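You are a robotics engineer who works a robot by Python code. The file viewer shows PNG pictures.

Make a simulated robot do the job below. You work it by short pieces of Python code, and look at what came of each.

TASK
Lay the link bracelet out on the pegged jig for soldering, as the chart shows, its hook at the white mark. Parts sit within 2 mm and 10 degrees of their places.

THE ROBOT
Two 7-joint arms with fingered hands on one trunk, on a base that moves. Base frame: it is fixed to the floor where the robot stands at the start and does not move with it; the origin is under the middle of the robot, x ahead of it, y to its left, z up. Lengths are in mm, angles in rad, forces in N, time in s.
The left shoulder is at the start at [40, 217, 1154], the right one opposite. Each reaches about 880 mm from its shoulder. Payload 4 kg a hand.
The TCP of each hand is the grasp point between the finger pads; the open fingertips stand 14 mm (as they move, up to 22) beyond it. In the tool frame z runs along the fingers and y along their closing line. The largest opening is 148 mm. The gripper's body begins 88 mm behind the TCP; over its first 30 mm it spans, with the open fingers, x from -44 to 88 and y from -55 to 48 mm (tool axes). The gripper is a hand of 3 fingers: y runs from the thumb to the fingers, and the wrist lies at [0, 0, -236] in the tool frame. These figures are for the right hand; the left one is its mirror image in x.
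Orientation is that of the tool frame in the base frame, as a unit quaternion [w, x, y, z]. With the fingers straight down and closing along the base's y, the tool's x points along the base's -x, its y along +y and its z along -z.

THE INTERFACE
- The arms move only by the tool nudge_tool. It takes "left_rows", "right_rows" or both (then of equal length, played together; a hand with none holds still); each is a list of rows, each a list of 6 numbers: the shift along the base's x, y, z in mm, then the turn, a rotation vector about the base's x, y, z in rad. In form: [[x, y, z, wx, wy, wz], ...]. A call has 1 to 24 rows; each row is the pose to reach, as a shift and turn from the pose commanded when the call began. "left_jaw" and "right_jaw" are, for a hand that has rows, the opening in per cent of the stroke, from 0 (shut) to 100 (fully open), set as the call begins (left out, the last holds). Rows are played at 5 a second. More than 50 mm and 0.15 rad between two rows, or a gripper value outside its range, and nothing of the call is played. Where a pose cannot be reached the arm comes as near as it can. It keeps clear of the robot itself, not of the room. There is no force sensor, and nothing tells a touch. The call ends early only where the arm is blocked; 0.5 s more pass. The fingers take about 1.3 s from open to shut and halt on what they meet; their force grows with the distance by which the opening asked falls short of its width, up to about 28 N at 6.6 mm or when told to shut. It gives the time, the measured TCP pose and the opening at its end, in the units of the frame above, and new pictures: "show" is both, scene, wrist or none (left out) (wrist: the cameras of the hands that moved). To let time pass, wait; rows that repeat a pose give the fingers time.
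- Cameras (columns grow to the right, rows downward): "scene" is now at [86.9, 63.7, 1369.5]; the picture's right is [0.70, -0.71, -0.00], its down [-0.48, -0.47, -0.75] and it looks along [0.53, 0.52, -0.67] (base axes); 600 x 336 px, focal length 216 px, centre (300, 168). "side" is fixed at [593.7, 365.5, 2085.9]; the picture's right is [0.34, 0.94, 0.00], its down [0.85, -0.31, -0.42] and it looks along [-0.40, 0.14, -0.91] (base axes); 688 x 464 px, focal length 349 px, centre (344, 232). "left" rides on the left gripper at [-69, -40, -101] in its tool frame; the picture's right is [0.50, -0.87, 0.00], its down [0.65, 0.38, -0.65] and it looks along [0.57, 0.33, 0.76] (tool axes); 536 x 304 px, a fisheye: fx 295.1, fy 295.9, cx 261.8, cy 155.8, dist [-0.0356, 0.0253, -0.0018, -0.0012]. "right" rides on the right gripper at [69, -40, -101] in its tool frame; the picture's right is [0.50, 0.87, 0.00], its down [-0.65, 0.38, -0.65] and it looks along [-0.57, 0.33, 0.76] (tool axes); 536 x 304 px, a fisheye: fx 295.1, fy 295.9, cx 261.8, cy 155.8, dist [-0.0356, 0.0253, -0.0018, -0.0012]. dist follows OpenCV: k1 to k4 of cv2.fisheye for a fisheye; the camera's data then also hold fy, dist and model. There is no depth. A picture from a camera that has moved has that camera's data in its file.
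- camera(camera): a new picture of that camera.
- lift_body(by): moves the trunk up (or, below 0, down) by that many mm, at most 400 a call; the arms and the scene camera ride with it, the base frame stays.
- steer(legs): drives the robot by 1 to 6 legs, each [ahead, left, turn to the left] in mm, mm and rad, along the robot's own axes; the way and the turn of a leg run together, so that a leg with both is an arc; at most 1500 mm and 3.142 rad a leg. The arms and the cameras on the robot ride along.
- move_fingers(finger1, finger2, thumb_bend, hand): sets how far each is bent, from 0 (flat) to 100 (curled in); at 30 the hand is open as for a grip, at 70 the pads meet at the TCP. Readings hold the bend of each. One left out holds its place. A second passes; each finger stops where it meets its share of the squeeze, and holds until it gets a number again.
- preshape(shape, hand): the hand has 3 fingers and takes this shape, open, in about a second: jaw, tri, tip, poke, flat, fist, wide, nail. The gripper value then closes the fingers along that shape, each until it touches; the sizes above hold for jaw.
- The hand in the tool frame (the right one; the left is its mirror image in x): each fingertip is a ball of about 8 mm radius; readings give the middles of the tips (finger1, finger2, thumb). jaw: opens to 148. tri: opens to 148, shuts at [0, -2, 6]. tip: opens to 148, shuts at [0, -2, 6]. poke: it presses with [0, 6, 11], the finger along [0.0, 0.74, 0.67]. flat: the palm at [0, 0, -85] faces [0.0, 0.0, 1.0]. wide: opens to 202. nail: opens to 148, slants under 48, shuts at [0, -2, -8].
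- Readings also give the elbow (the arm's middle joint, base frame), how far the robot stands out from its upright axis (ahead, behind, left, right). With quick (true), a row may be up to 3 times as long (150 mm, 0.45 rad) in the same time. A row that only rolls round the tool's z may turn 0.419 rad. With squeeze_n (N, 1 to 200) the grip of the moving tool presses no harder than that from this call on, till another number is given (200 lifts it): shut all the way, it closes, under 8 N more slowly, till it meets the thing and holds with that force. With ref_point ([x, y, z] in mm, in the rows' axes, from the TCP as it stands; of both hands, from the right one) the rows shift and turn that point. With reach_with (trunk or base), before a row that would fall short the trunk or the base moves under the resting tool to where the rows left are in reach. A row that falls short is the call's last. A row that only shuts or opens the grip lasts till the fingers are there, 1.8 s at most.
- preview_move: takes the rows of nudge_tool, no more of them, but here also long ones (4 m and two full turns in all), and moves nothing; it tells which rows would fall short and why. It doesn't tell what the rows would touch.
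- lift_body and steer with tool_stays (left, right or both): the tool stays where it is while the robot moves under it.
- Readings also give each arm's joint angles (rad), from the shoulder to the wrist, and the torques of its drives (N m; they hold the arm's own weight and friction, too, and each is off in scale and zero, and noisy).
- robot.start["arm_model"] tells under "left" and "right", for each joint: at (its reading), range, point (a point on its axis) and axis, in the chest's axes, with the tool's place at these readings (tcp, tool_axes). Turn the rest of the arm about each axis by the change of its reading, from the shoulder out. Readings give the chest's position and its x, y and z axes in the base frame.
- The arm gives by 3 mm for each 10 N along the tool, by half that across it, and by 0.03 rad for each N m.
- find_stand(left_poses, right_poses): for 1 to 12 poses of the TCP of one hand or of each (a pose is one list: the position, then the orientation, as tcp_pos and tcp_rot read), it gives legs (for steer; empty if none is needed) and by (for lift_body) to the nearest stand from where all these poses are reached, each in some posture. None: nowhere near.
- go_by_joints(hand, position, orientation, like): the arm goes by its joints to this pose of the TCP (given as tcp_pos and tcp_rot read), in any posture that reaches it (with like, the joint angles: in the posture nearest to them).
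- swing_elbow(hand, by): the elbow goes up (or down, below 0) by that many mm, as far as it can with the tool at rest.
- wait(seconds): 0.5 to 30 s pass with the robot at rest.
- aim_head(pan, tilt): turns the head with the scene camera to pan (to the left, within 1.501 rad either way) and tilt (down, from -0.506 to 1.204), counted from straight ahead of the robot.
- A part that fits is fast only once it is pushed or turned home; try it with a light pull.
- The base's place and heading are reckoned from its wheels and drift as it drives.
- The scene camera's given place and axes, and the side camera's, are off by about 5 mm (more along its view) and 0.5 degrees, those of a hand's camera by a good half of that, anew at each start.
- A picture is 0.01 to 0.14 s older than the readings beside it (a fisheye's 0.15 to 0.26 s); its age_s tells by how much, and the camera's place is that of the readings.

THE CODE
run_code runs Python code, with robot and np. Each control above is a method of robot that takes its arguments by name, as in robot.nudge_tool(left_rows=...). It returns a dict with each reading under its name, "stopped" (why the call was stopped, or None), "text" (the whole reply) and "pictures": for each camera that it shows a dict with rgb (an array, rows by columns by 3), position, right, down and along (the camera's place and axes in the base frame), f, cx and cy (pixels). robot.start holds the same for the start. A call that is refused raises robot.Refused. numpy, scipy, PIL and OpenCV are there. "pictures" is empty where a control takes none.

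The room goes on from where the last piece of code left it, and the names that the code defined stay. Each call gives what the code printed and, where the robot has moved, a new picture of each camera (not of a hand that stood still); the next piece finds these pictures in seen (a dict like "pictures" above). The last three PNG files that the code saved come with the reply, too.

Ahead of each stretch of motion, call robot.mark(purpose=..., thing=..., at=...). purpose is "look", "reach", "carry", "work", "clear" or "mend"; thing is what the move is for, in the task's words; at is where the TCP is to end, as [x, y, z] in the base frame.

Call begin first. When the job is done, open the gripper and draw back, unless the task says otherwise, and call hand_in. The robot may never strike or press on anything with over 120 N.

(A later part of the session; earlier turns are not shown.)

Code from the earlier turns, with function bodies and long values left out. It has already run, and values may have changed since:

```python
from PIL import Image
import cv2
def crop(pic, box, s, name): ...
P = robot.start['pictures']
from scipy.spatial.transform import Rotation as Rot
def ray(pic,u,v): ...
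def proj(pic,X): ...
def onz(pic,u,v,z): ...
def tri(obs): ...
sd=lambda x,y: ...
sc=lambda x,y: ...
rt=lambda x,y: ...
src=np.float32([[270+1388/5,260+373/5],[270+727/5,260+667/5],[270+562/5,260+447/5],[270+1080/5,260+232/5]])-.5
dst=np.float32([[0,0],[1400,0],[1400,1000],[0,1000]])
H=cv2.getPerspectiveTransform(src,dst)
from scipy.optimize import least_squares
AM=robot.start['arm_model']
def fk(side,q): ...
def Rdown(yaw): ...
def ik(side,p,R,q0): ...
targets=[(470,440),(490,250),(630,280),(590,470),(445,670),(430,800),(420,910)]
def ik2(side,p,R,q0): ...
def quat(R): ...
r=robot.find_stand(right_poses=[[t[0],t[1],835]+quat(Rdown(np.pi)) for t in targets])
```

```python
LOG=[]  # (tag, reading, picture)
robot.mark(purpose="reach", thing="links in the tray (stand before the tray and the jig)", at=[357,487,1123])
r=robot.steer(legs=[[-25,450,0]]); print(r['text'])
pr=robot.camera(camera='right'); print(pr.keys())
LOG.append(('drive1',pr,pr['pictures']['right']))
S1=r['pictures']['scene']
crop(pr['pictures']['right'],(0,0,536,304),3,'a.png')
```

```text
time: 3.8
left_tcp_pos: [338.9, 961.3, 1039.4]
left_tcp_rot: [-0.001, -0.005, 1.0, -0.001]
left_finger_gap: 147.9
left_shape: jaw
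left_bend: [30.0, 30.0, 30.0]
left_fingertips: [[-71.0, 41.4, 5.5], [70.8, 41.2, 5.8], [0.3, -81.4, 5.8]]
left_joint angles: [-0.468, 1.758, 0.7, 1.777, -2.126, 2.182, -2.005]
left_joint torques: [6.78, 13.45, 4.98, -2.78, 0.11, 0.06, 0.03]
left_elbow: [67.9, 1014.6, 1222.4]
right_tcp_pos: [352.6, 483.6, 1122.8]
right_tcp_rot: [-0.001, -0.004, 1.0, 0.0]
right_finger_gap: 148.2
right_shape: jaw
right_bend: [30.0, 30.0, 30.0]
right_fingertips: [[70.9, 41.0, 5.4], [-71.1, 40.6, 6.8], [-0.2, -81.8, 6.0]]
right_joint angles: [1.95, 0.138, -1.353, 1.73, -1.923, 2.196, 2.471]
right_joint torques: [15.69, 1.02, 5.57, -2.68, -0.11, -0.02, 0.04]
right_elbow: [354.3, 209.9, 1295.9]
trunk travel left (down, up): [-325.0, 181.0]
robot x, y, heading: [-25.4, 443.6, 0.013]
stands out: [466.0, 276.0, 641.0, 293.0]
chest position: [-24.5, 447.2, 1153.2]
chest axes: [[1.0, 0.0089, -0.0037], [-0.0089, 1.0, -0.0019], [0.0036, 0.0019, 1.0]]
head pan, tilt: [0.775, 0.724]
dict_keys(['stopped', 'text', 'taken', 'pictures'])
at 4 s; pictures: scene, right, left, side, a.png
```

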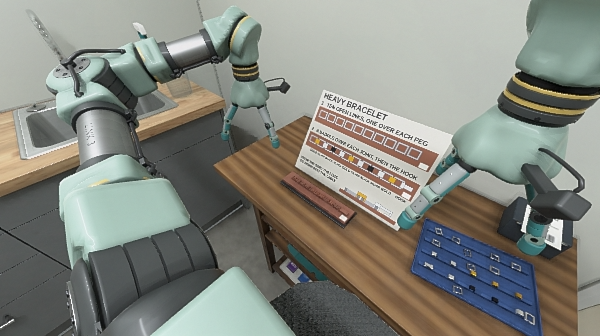

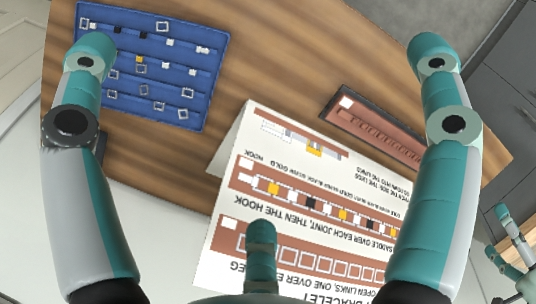

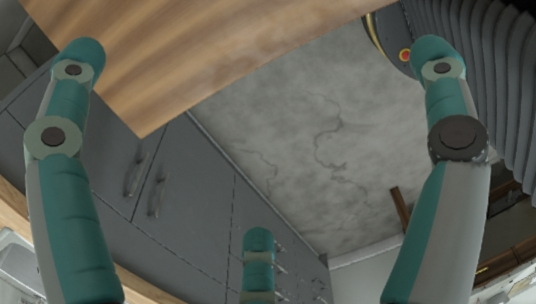

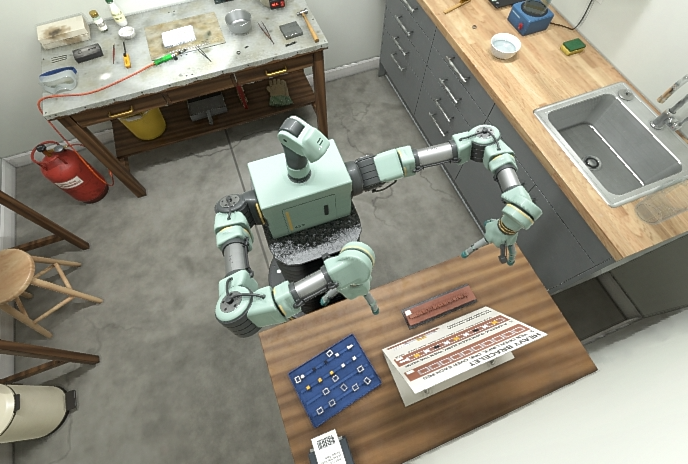

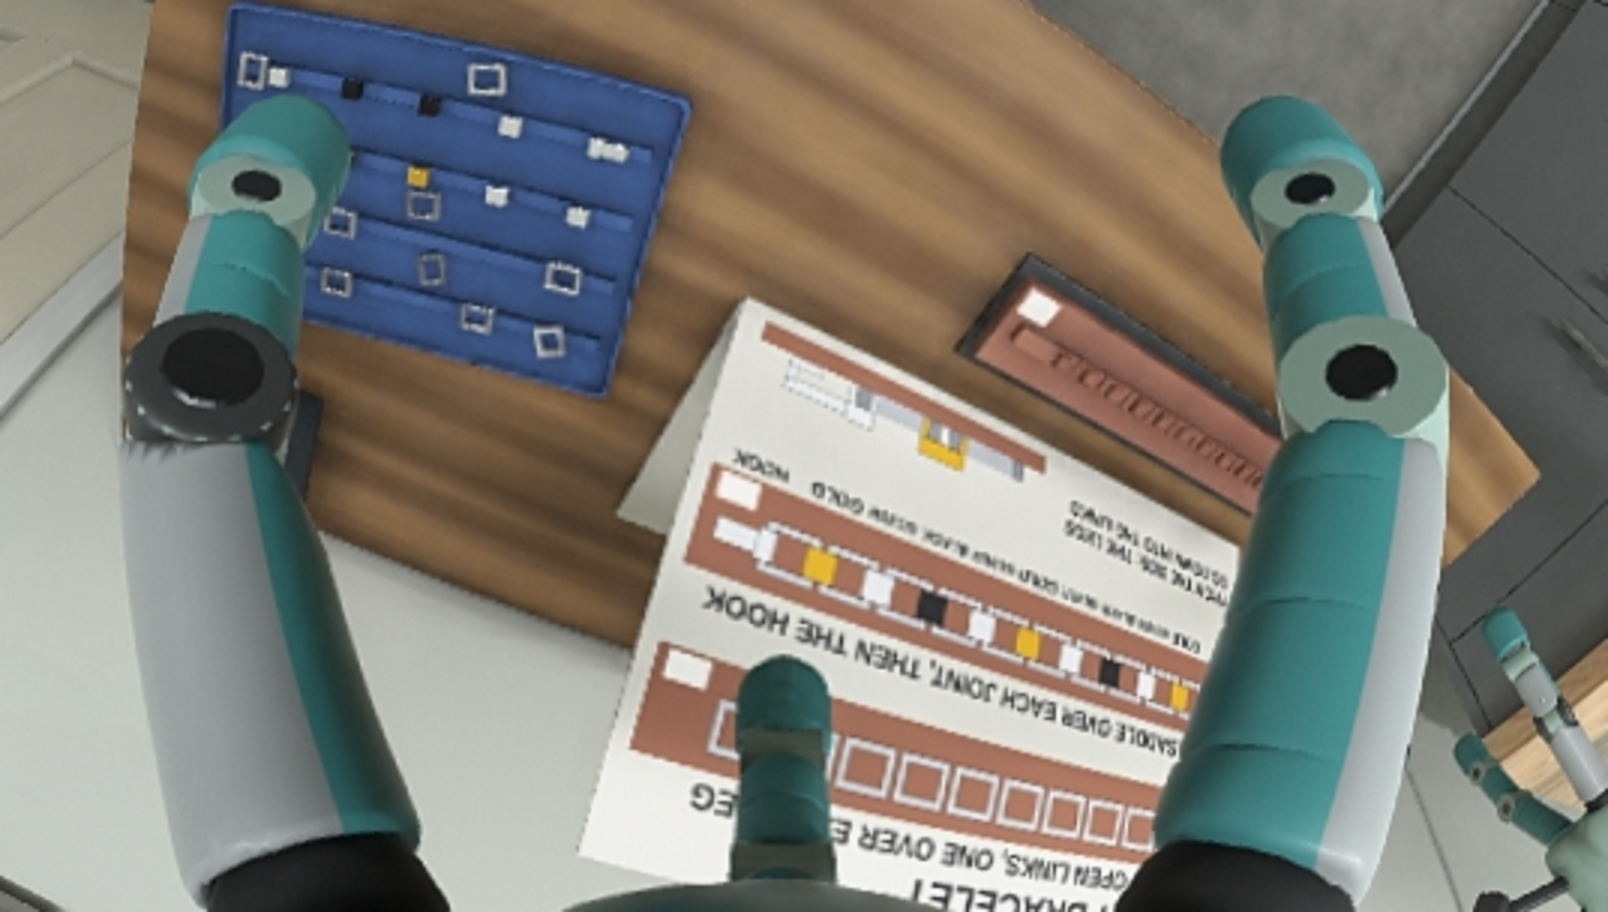

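```python
def warp(pic,O,ex,ey,w,h,s,interp=cv2.INTER_CUBIC):
    # picture of the plane O + a*ex + b*ey, a in 0..w, b in 0..h mm; s px per mm
    a,b=np.meshgrid((np.arange(int(w*s))+.5)/s,(np.arange(int(h*s))+.5)/s)
    X=np.array(O,float)+a.reshape(-1,1)*np.array(ex,float)+b.reshape(-1,1)*np.array(ey,float)
    uv=proj(pic,X).astype(np.float32)
    return cv2.remap(pic['rgb'],uv[:,0].reshape(a.shape),uv[:,1].reshape(a.shape),interp)
p1=LOG[0][2]
c1=onz(p1,748/3-.5,297/3-.5,818)
print(c1)
ex=np.array([0.02,-1,0]); up=np.array([147,3,251.]);up/=np.linalg.norm(up)
O=c1-ex*400+up*290
Image.fromarray(warp(p1,O,ex,-up,410,300,3.6)).save('a.png')
Image.fromarray(warp(p1,c1-ex*230+up*80,ex,-up,240,90,6.5)).save('b.png')
r=robot.steer(legs=[[30,210,0.34]]); print(r['text'])
R0=r
```

```text
[493.17 543.06 818.  ]
time: 6.4
left_tcp_pos: [143.1, 1268.0, 1038.8]
left_tcp_rot: [0.0, -0.171, 0.985, -0.001]
left_finger_gap: 147.9
left_shape: jaw
left_bend: [30.0, 30.0, 30.0]
left_fingertips: [[-71.0, 41.4, 5.5], [70.8, 41.2, 5.8], [0.3, -81.4, 5.8]]
left_joint angles: [-0.468, 1.758, 0.7, 1.777, -2.124, 2.182, -2.005]
left_joint torques: [7.18, 13.02, 4.91, -2.73, 0.07, 0.02, 0.03]
left_elbow: [-133.7, 1232.3, 1225.0]
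right_tcp_pos: [310.5, 821.9, 1122.4]
right_tcp_rot: [-0.002, -0.171, 0.985, -0.001]
right_finger_gap: 148.2
right_shape: jaw
right_bend: [30.0, 30.0, 30.0]
right_fingertips: [[70.9, 41.0, 5.4], [-71.1, 40.6, 6.8], [-0.2, -81.8, 6.0]]
right_joint angles: [1.95, 0.14, -1.353, 1.73, -1.923, 2.194, 2.471]
right_joint torques: [15.57, 0.94, 5.54, -2.63, -0.13, -0.03, -0.01]
right_elbow: [402.0, 564.3, 1296.6]
trunk travel left (down, up): [-325.0, 181.0]
robot x, y, heading: [-36.6, 660.6, 0.342]
stands out: [466.0, 276.0, 640.0, 294.0]
chest position: [-29.9, 661.9, 1152.9]
chest axes: [[0.9418, 0.3363, -0.0036], [-0.3363, 0.9418, -0.0015], [0.0029, 0.0027, 1.0]]
head pan, tilt: [0.775, 0.724]
at 6 s; pictures: scene, right, left, side, a.png, b.png
```

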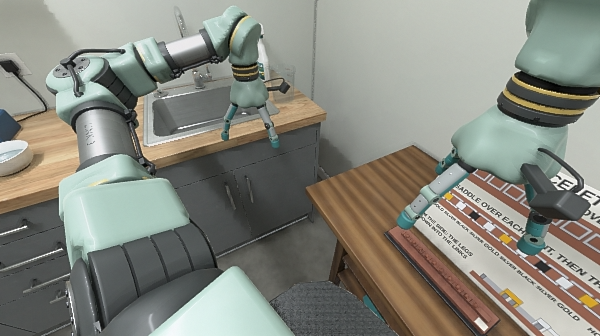

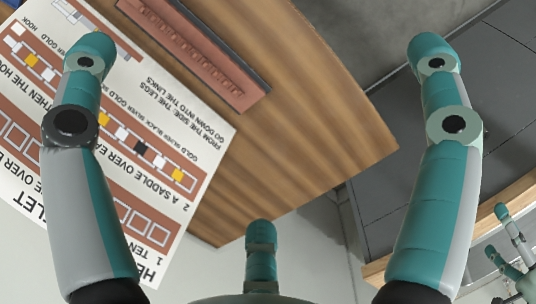

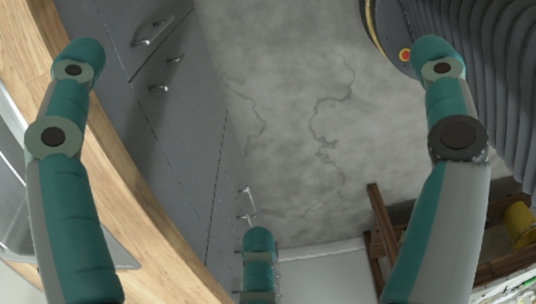

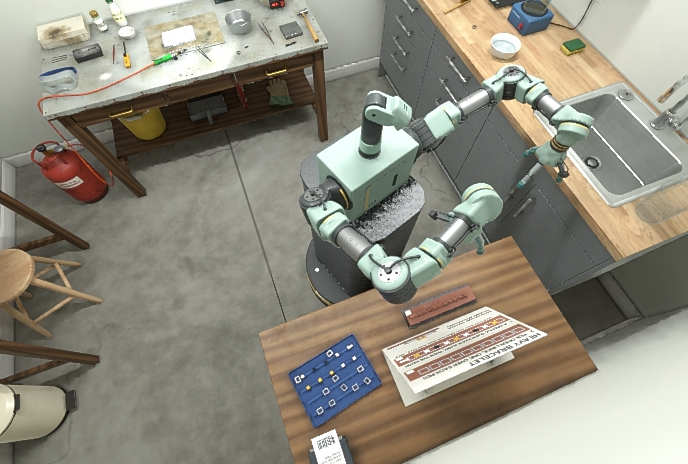

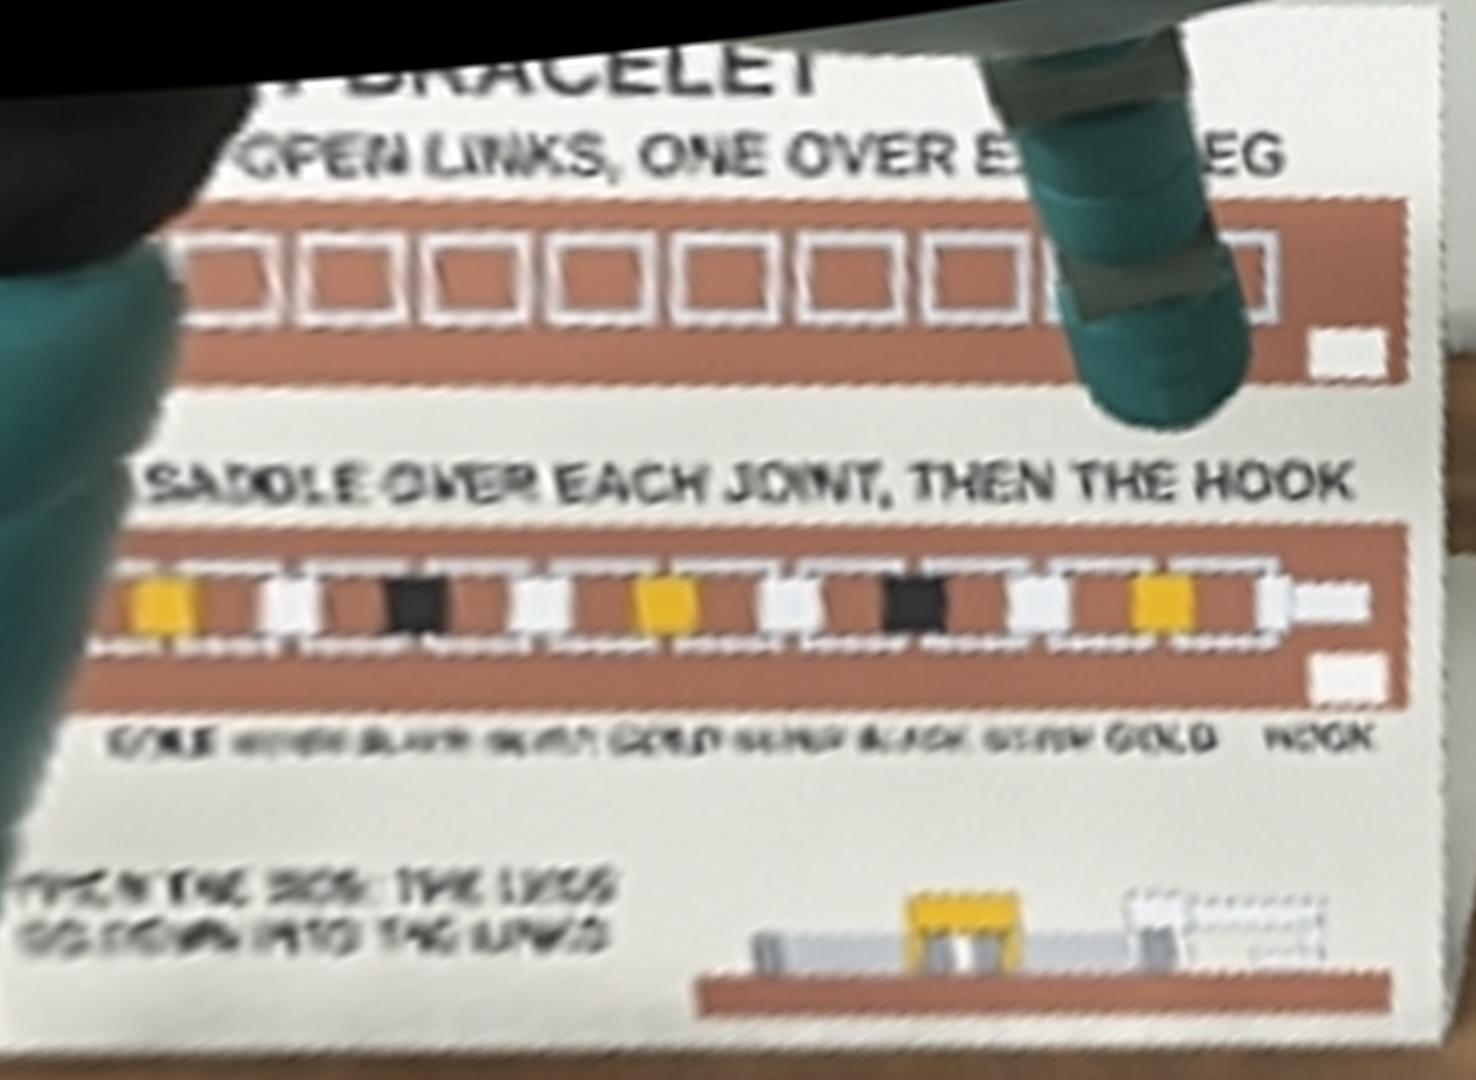

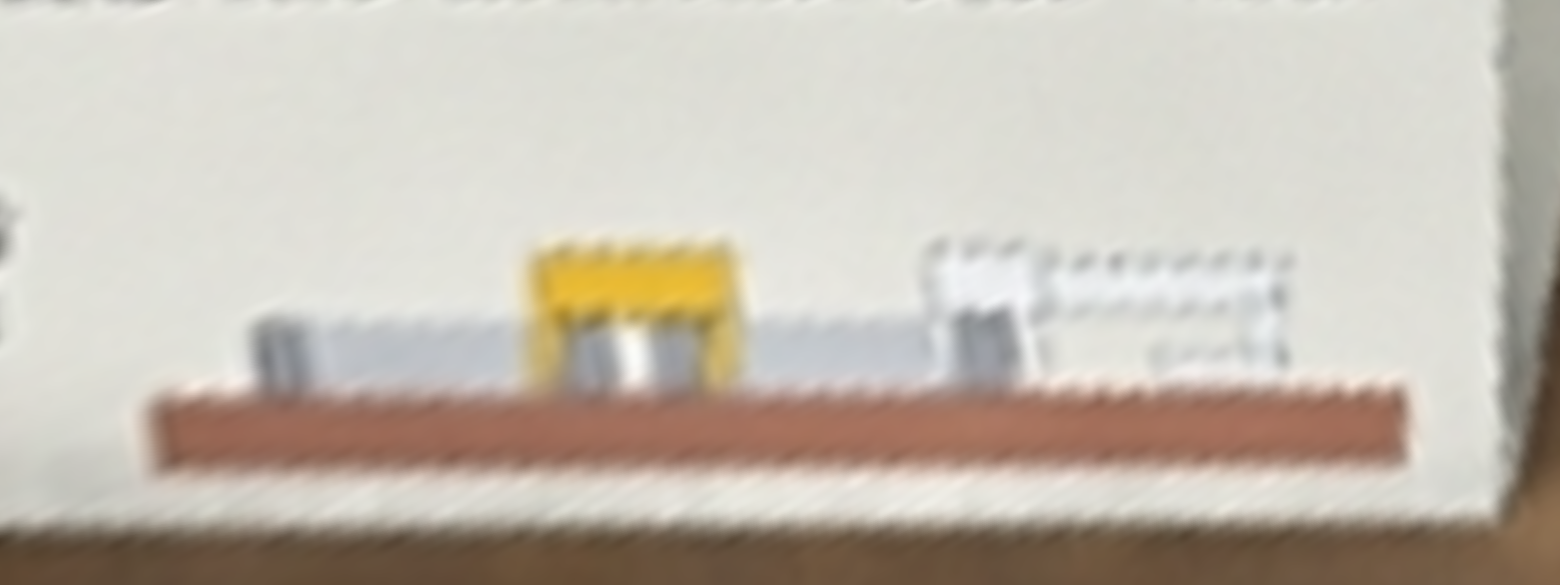

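```python
def snap(tag,r,n=4):
    ps=[robot.camera(camera='right')['pictures']['right'] for i in range(n)]
    p=dict(ps[-1]); p['rgb']=np.clip(np.mean([q['rgb'].astype(float) for q in ps],0)+.5,0,255).astype(np.uint8)
    LOG.append((tag,r,p)); return p
p2=snap('drive2',R0)
print(robot.camera(camera='right')['text'])
def top(pic,cx,cy,z,w,h,s):  # top view: picture's right = -y, down = -x
    return warp(pic,[cx+h/2,cy+w/2,z],[0,-1,0],[-1,0,0],w,h,s)
a=top(p1,430,790,832,320,110,5); b=top(p2,430,790,832,320,110,5)
Image.fromarray(np.vstack([a,b])).save('a.png')
Image.fromarray(top(p1,535,355,822,320,260,4.5)).save('b.png')
r=robot.aim_head(pan=-0.5,tilt=0.95); print(r['right_tcp_pos'],r['right_tcp_rot'])
```

```text
taken
[311.5, 822.3, 1122.3] [-0.002, -0.171, 0.985, -0.002]
at 8 s; pictures: scene, side, a.png, b.png
```

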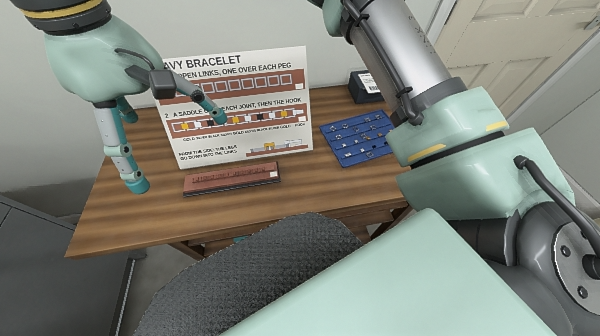

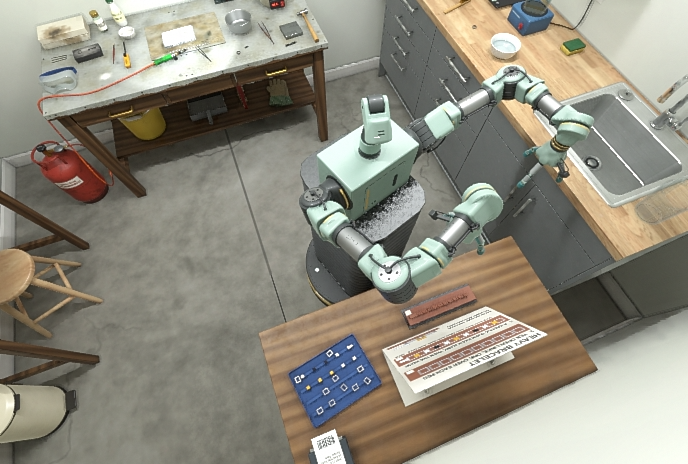

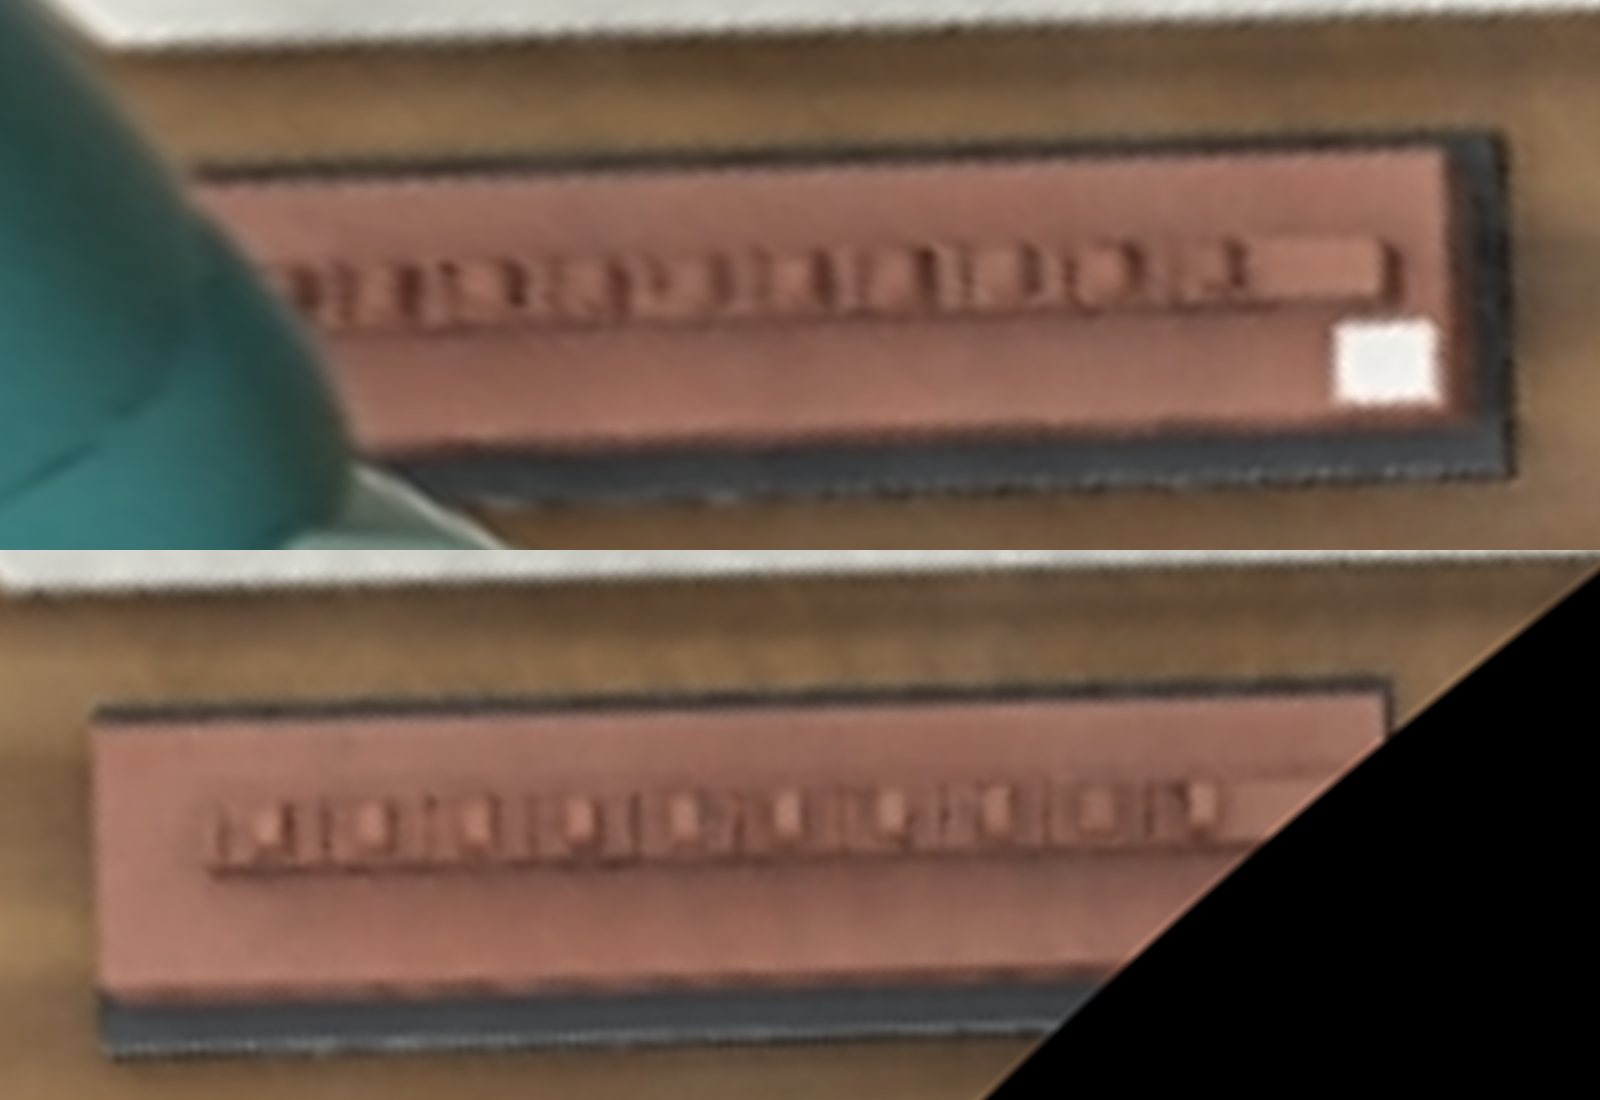

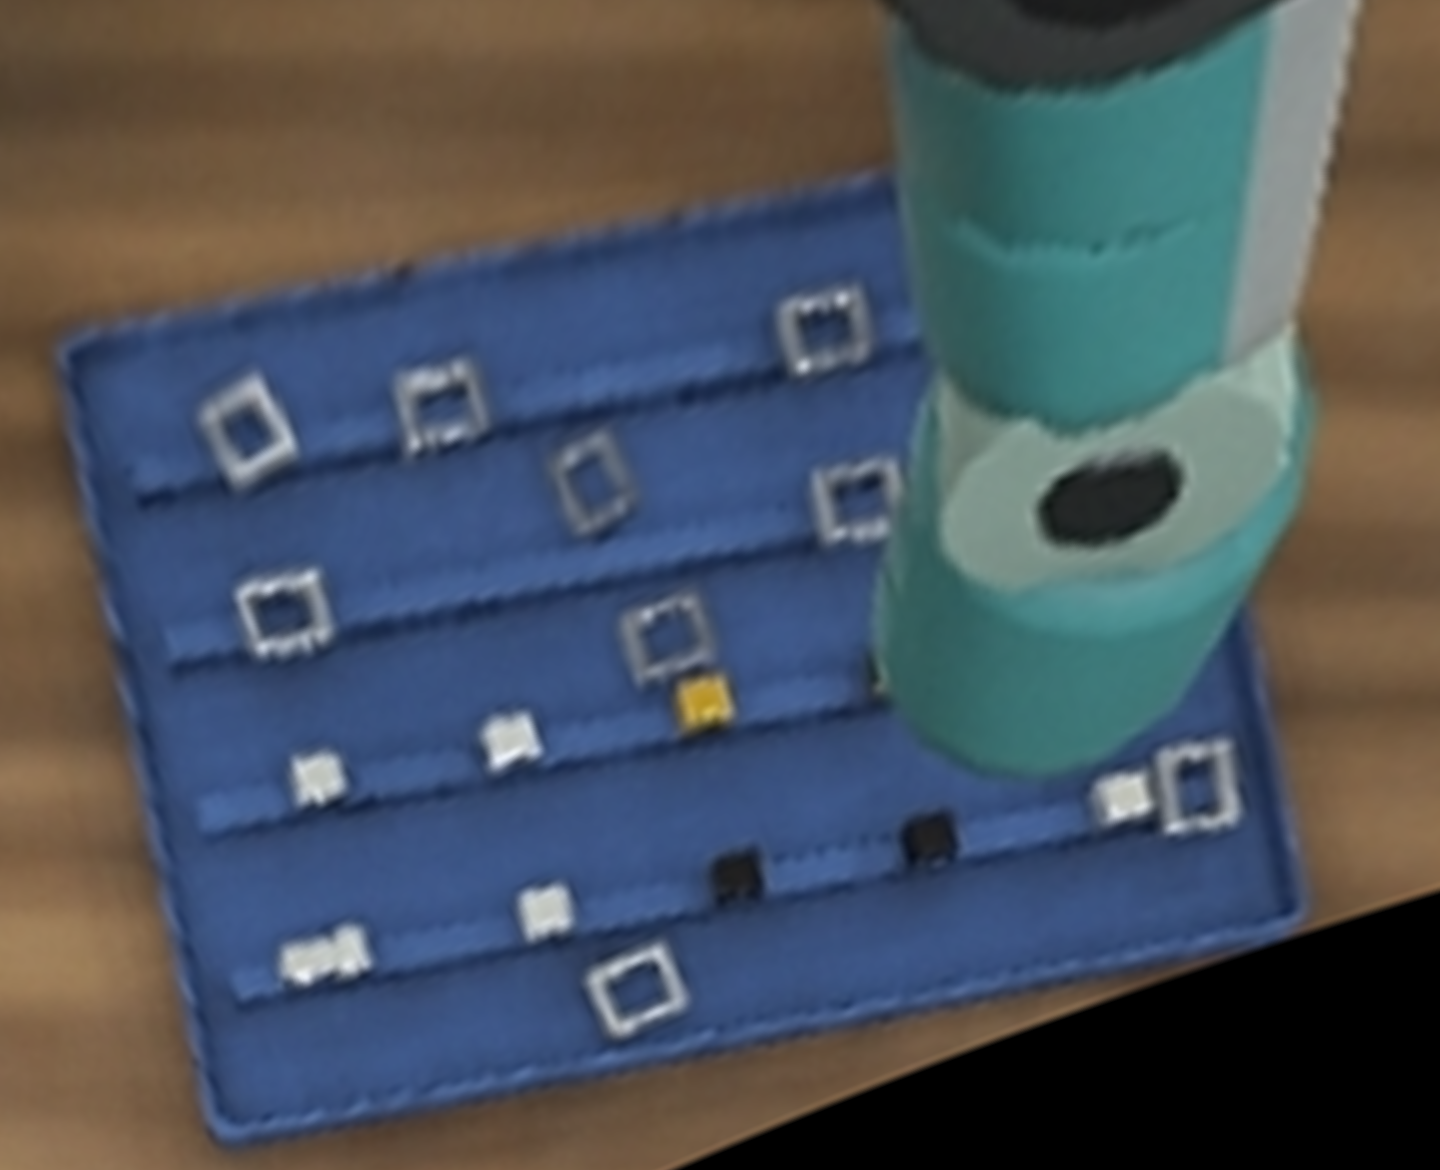

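```python
def Rq(q): return Rot.from_quat([q[1],q[2],q[3],q[0]]).as_matrix()
def yaw_of(R): return np.arctan2(R[1,1],R[0,1])%(2*np.pi)
robot.mark(purpose="reach", thing="first link in the tray", at=[450,400,890])
r=robot.preshape(shape='nail',hand='right'); print(r['text'])
CMD={'p':(np.array(r['right_tcp_pos'])+np.array(R0['right_tcp_pos'])+[311.5,822.3,1122.3])/3,'R':Rq(r['right_tcp_rot'])}
HIST=[]
from scipy.spatial.transform import Slerp
def rows_for(poses):
    return [[float(v) for v in np.r_[p-CMD['p'],Rot.from_matrix(R@CMD['R'].T).as_rotvec()]] for p,R in poses]
def seg(p0,R0_,p1,R1_,step=40,rstep=.13,ease=True):
    ang=np.linalg.norm(Rot.from_matrix(R1_@R0_.T).as_rotvec()); d=np.linalg.norm(np.array(p1)-p0)
    n=max(1,int(np.ceil(max(d/step,ang/rstep)-1e-6)))
    sl=Slerp([0,1],Rot.from_matrix([R0_,R1_]))
    return [(p0+(np.array(p1,float)-p0)*(i/n),sl(i/n).as_matrix()) for i in range(1,n+1)]
def play(poses,jaw=None,sq=None,quiet=False):
    global LAST
    kw={'right_rows':rows_for(poses)}
    if jaw is not None: kw['right_jaw']=float(jaw)
    if sq is not None: kw['squeeze_n']=sq
    r=robot.nudge_tool(**kw)
    CMD['p']=np.array(poses[-1][0],float);CMD['R']=poses[-1][1].copy()
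    LAST=r; HIST.append((CMD['p'].copy(),CMD['R'].copy(),r))
    e=np.array(r['right_tcp_pos'])-CMD['p']; er=Rot.from_matrix(Rq(r['right_tcp_rot'])@CMD['R'].T).as_rotvec()
    if not quiet or r['stopped']:
        print('t',r['time'],'tcp',r['right_tcp_pos'],'err',e,'rot err(mrad)',np.round(er*1000),'gap',r['right_finger_gap'],'stopped',r['stopped'])
    return r
def goto(p,yaw=None,jaw=None,sq=None,step=40):
    R=CMD['R'] if yaw is None else Rdown(yaw)
    return play(seg(CMD['p'],CMD['R'],np.array(p,float),R,step),jaw,sq)
ps=seg(CMD['p'],CMD['R'],[405,830,930],Rdown(2.7))
print(robot.preview_move(right_rows=rows_for(ps))['text'])
r=play(ps,jaw=20); print(r['text'])
pA=snap('A',r); crop(pA,(0,0,536,304),3,'a.png')
```

```text
time: 9.2
left_tcp_pos: [141.3, 1268.6, 1037.4]
left_tcp_rot: [0.0, -0.172, 0.985, -0.002]
left_finger_gap: 147.9
left_shape: jaw
left_bend: [30.0, 30.0, 30.0]
left_fingertips: [[-71.0, 41.4, 5.5], [70.8, 41.2, 5.8], [0.3, -81.4, 5.8]]
left_joint angles: [-0.468, 1.756, 0.7, 1.777, -2.126, 2.182, -2.007]
left_joint torques: [7.05, 13.42, 5.18, -2.48, 0.14, 0.08, 0.08]
left_elbow: [-132.8, 1231.1, 1222.5]
right_tcp_pos: [311.6, 822.2, 1122.3]
right_tcp_rot: [-0.002, -0.171, 0.985, -0.002]
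right_finger_gap: 148.2
right_shape: nail
right_bend: [30.0, 30.0, 30.0]
right_fingertips: [[70.9, 41.0, 5.4], [-71.1, 40.6, 6.8], [-0.2, -81.8, 6.0]]
right_joint angles: [1.95, 0.138, -1.353, 1.73, -1.923, 2.196, 2.471]
right_joint torques: [15.97, 1.99, 5.7, -2.43, -0.11, 0.0, 0.01]
right_elbow: [402.5, 565.4, 1293.7]
trunk travel left (down, up): [-325.0, 181.0]
robot x, y, heading: [-36.6, 660.6, 0.342]
stands out: [466.0, 276.0, 641.0, 292.0]
chest position: [-31.4, 663.0, 1154.1]
chest axes: [[0.9417, 0.3364, -0.0037], [-0.3364, 0.9417, -0.0022], [0.0027, 0.0033, 1.0]]
head pan, tilt: [-0.497, 0.949]
every row is in reach
right fingertips at the last pose, as now bent (base frame): [[337.0, 782.0, 925.0], [398.0, 910.0, 926.0], [479.0, 793.0, 925.0]]
t 12.0 tcp [406.9, 828.6, 932.0] err [ 1.9 -1.4  2. ] rot err(mrad) [-3.  1. -0.] gap 29.4 stopped None
time: 12.0
left_tcp_pos: [141.4, 1268.3, 1037.6]
left_tcp_rot: [0.0, -0.172, 0.985, -0.002]
left_finger_gap: 147.9
left_shape: jaw
left_bend: [30.0, 30.0, 30.0]
left_fingertips: [[-71.0, 41.4, 5.5], [70.8, 41.2, 5.8], [0.3, -81.4, 5.8]]
left_joint angles: [-0.466, 1.756, 0.7, 1.777, -2.126, 2.183, -2.007]
left_joint torques: [6.99, 13.6, 5.22, -2.53, 0.17, 0.07, 0.07]
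left_elbow: [-134.7, 1231.6, 1219.2]
right_tcp_pos: [406.9, 828.6, 932.0]
right_tcp_rot: [-0.001, -0.535, 0.845, -0.001]
right_finger_gap: 29.4
right_shape: nail
right_bend: [67.0, 67.0, 56.0]
right_fingertips: [[19.9, 11.3, -8.5], [-18.7, 11.1, -8.7], [0.5, -23.3, -8.2]]
right_joint angles: [1.667, 0.208, -1.655, 1.656, -2.053, 1.81, 1.662]
right_joint torques: [18.62, 0.81, 6.27, -0.54, -0.09, 0.0, -0.03]
right_elbow: [431.7, 549.3, 1184.4]
right joints allow a turn about the tool's z of: [1.745, -4.712]
trunk travel left (down, up): [-325.0, 181.0]
robot x, y, heading: [-36.6, 660.6, 0.342]
stands out: [533.0, 276.0, 641.0, 317.0]
chest position: [-31.1, 662.9, 1154.1]
chest axes: [[0.9417, 0.3364, -0.0039], [-0.3364, 0.9417, -0.0021], [0.003, 0.0033, 1.0]]
head pan, tilt: [-0.497, 0.949]
at 12 s; pictures: scene, right, side, a.png
```

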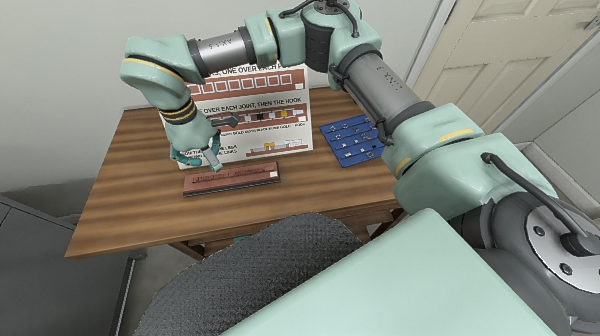

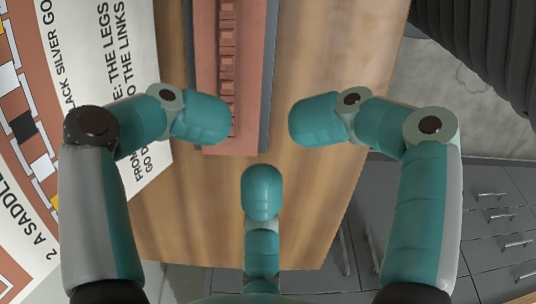

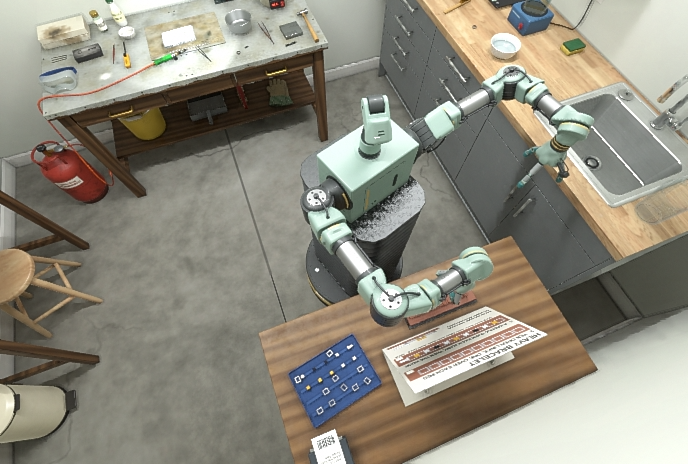

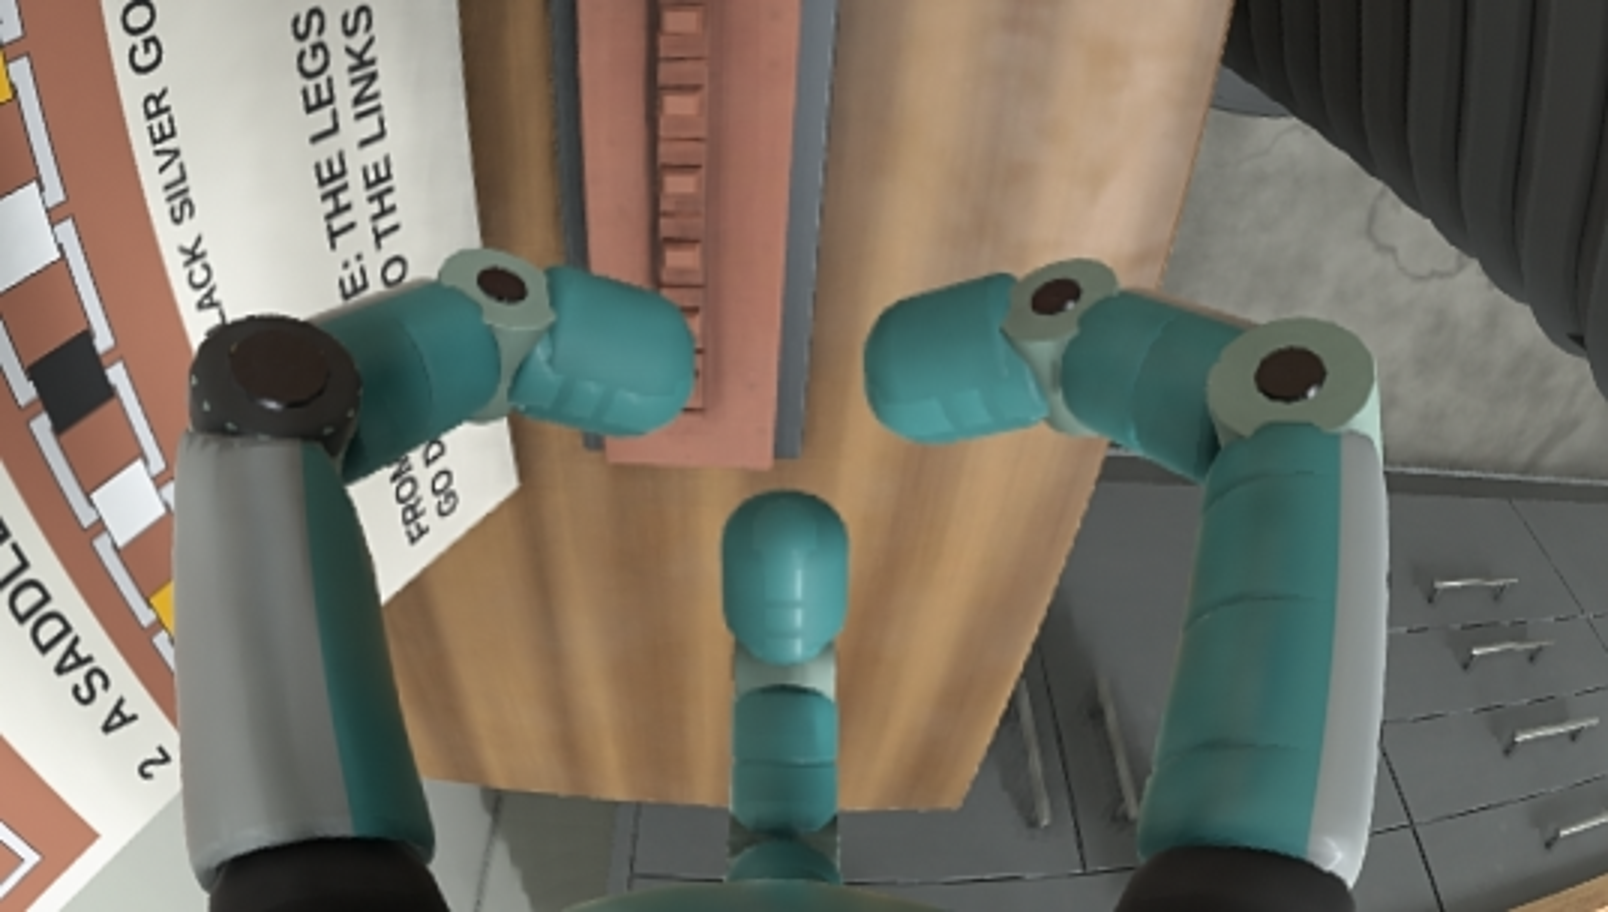

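```python
crop(pA,(170,0,300,170),7,'a.png')
crop(p2,(110,0,290,130),8,'b.png')
a=top(pA,430,790,832,320,110,5); b=top(p2,430,790,832,320,110,5)
Image.fromarray(np.vstack([a,b])).save('c.png')
```

```text
at 12 s; pictures: a.png, b.png, c.png
```

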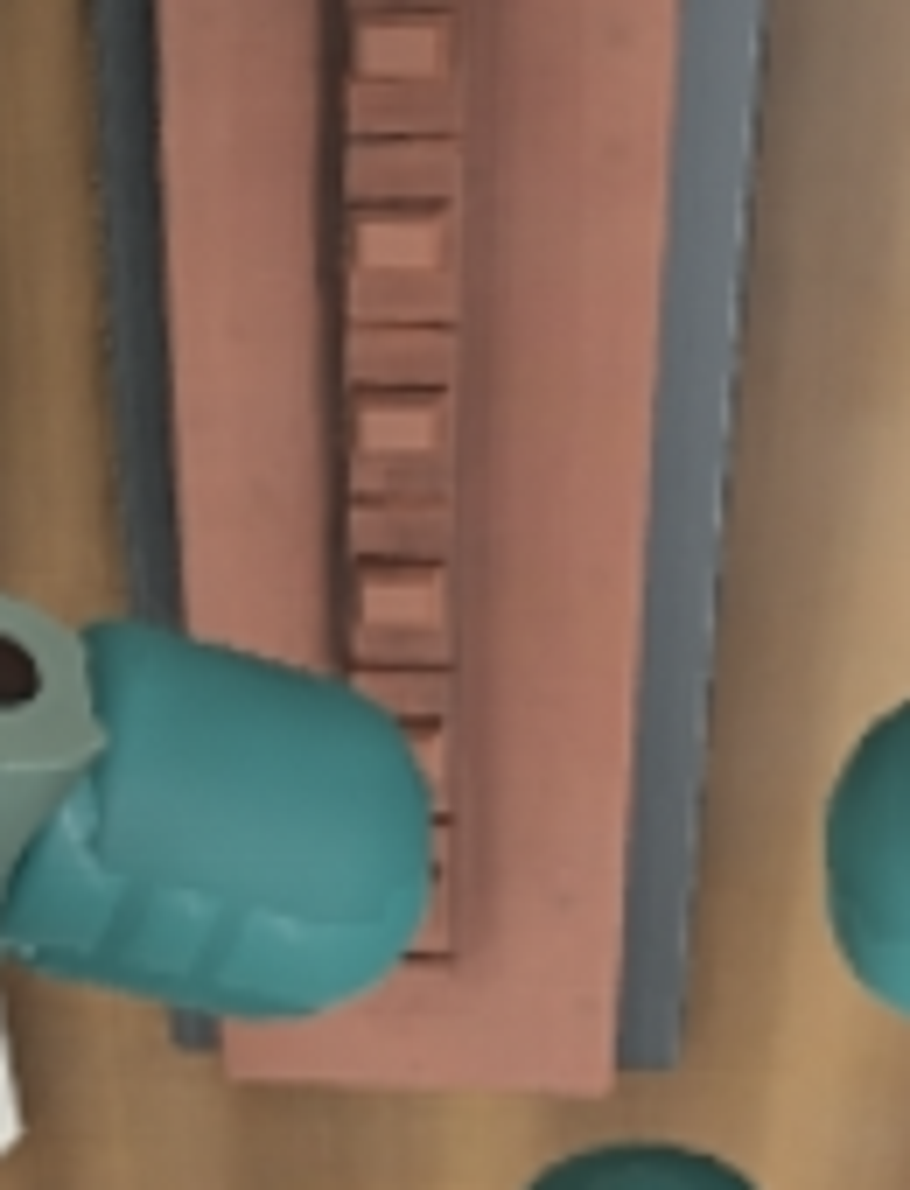

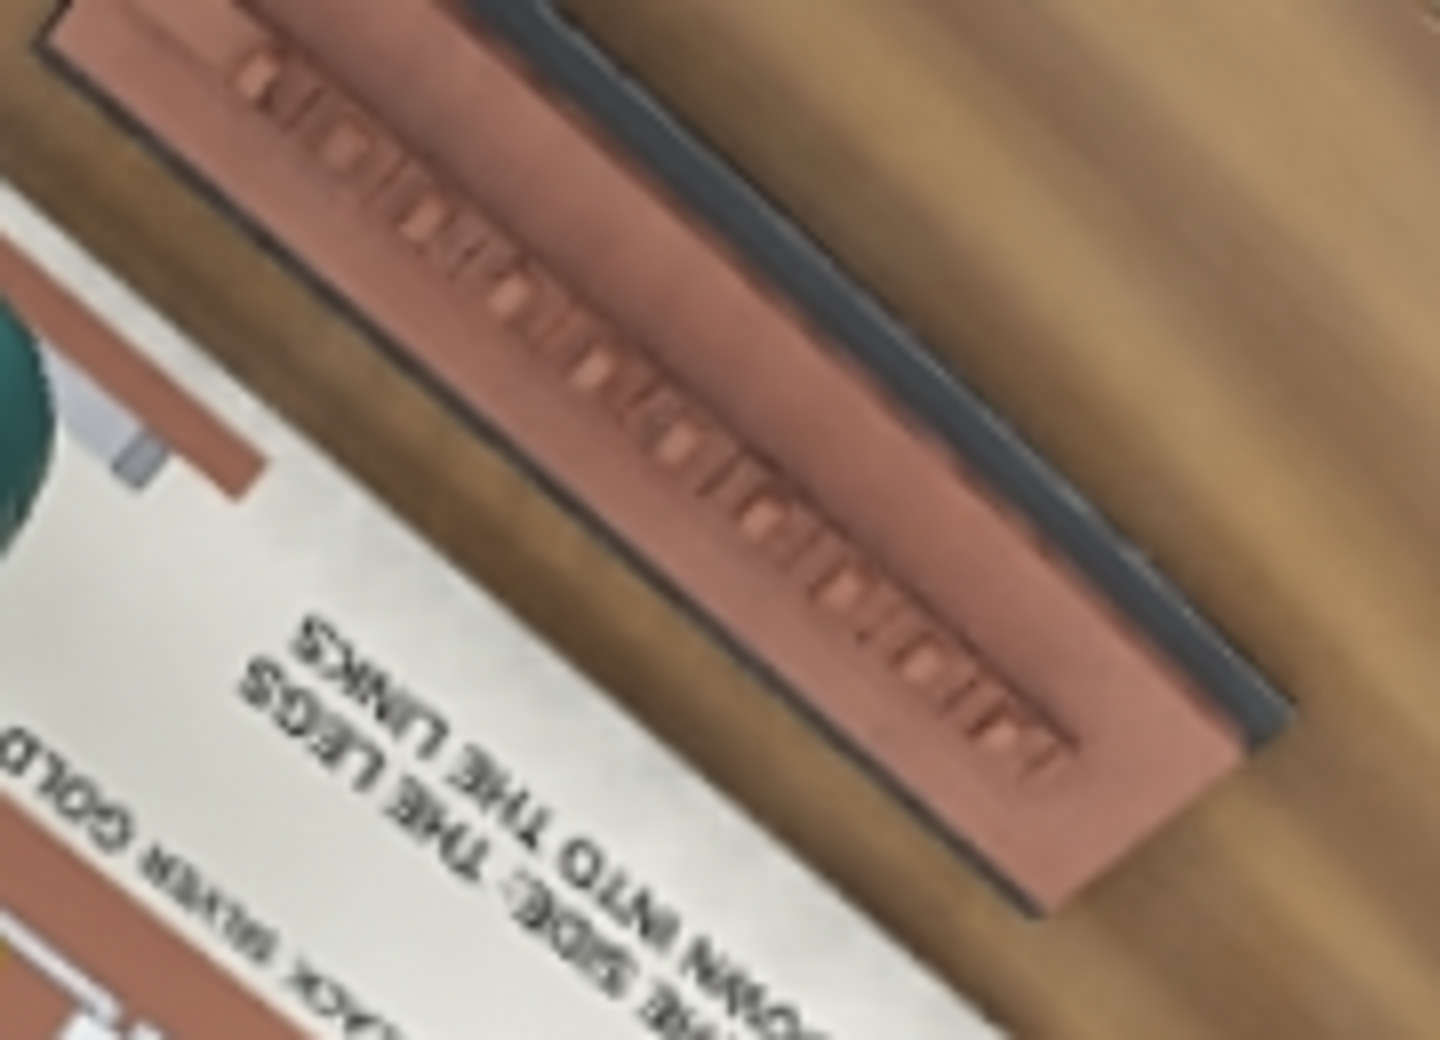

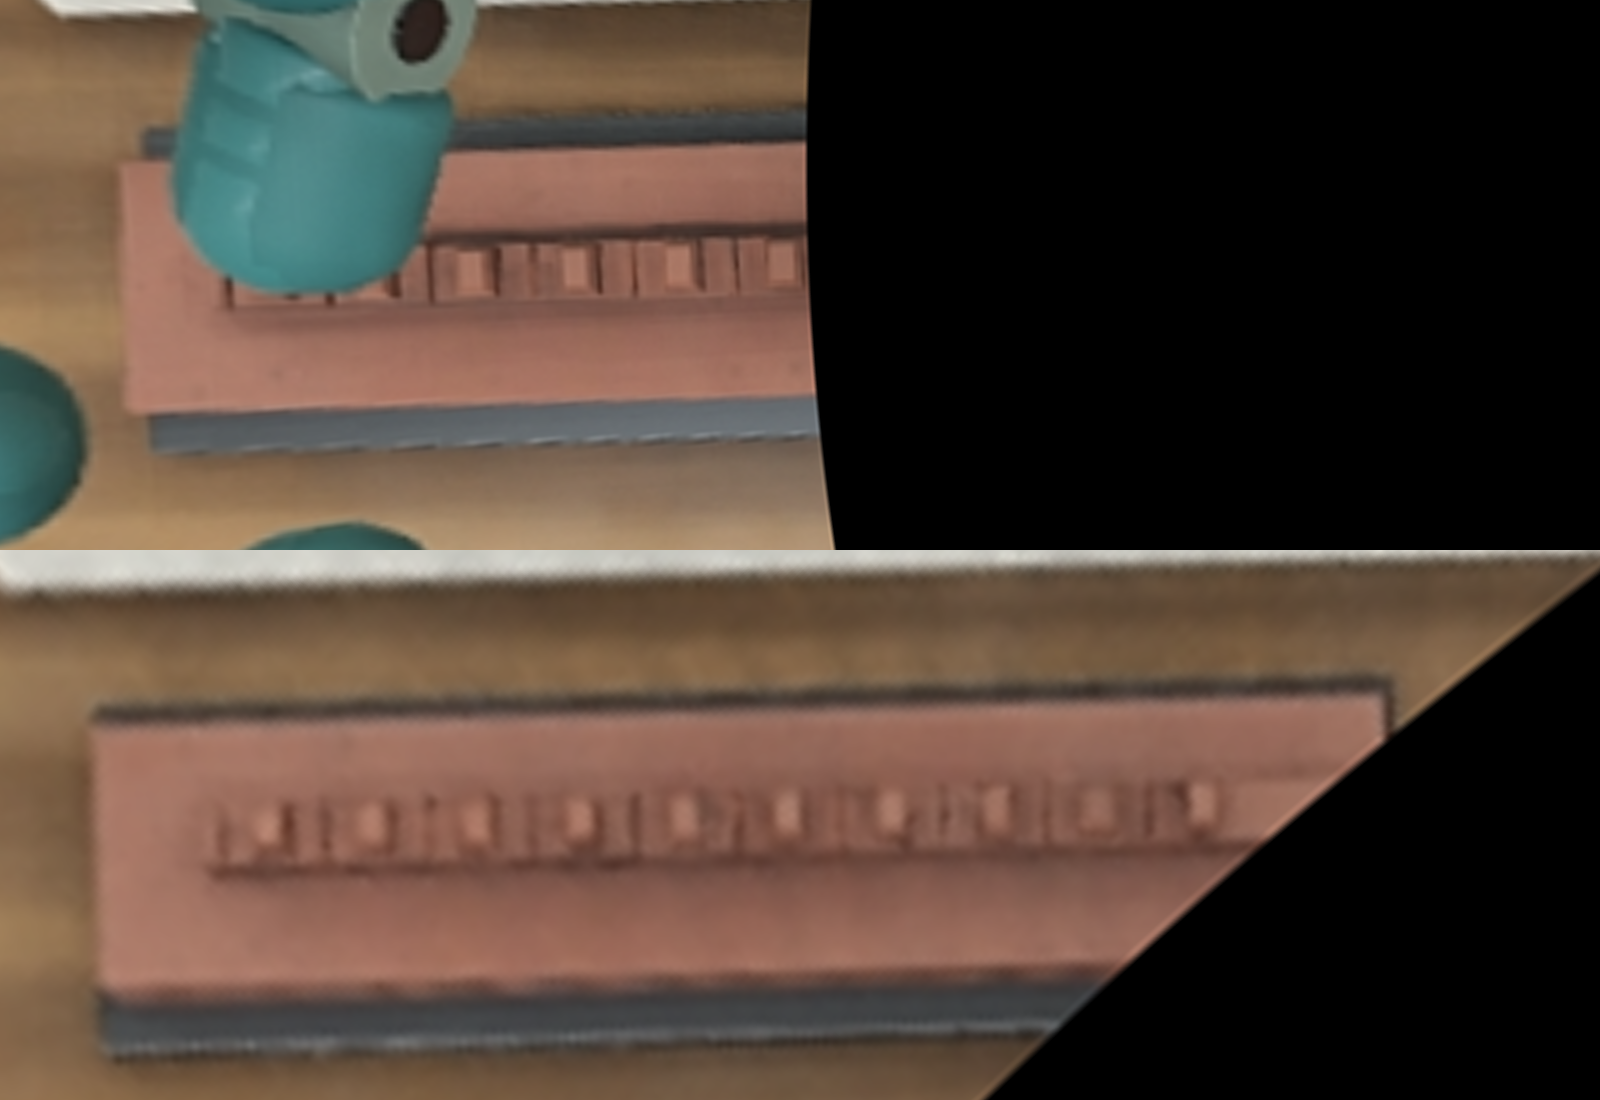

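```python
r=robot.move_fingers(finger1=60,finger2=15,thumb_bend=60,hand='right'); LAST=r
for k in r:
    if k.startswith('right'): print(k,r[k])
pA2=snap('A2',r); crop(pA2,(0,0,536,304),3,'a.png')
```

```text
right_tcp_pos [406.9, 828.6, 932.0]
right_tcp_rot [-0.001, -0.535, 0.845, -0.001]
right_finger_gap 26.2
right_shape fingers
right_bend [60.0, 37.0, 59.0]
right_fingertips [[22.9, 14.8, 5.8], [-60.9, 35.0, 1.8], [0.1, -19.7, 0.3]]
right_joint angles [1.669, 0.208, -1.655, 1.656, -2.053, 1.81, 1.66]
right_joint torques [18.26, 0.4, 6.28, -0.83, -0.09, -0.03, -0.02]
right_elbow [431.7, 549.3, 1184.4]
at 13 s; pictures: scene, right, side, a.png
```

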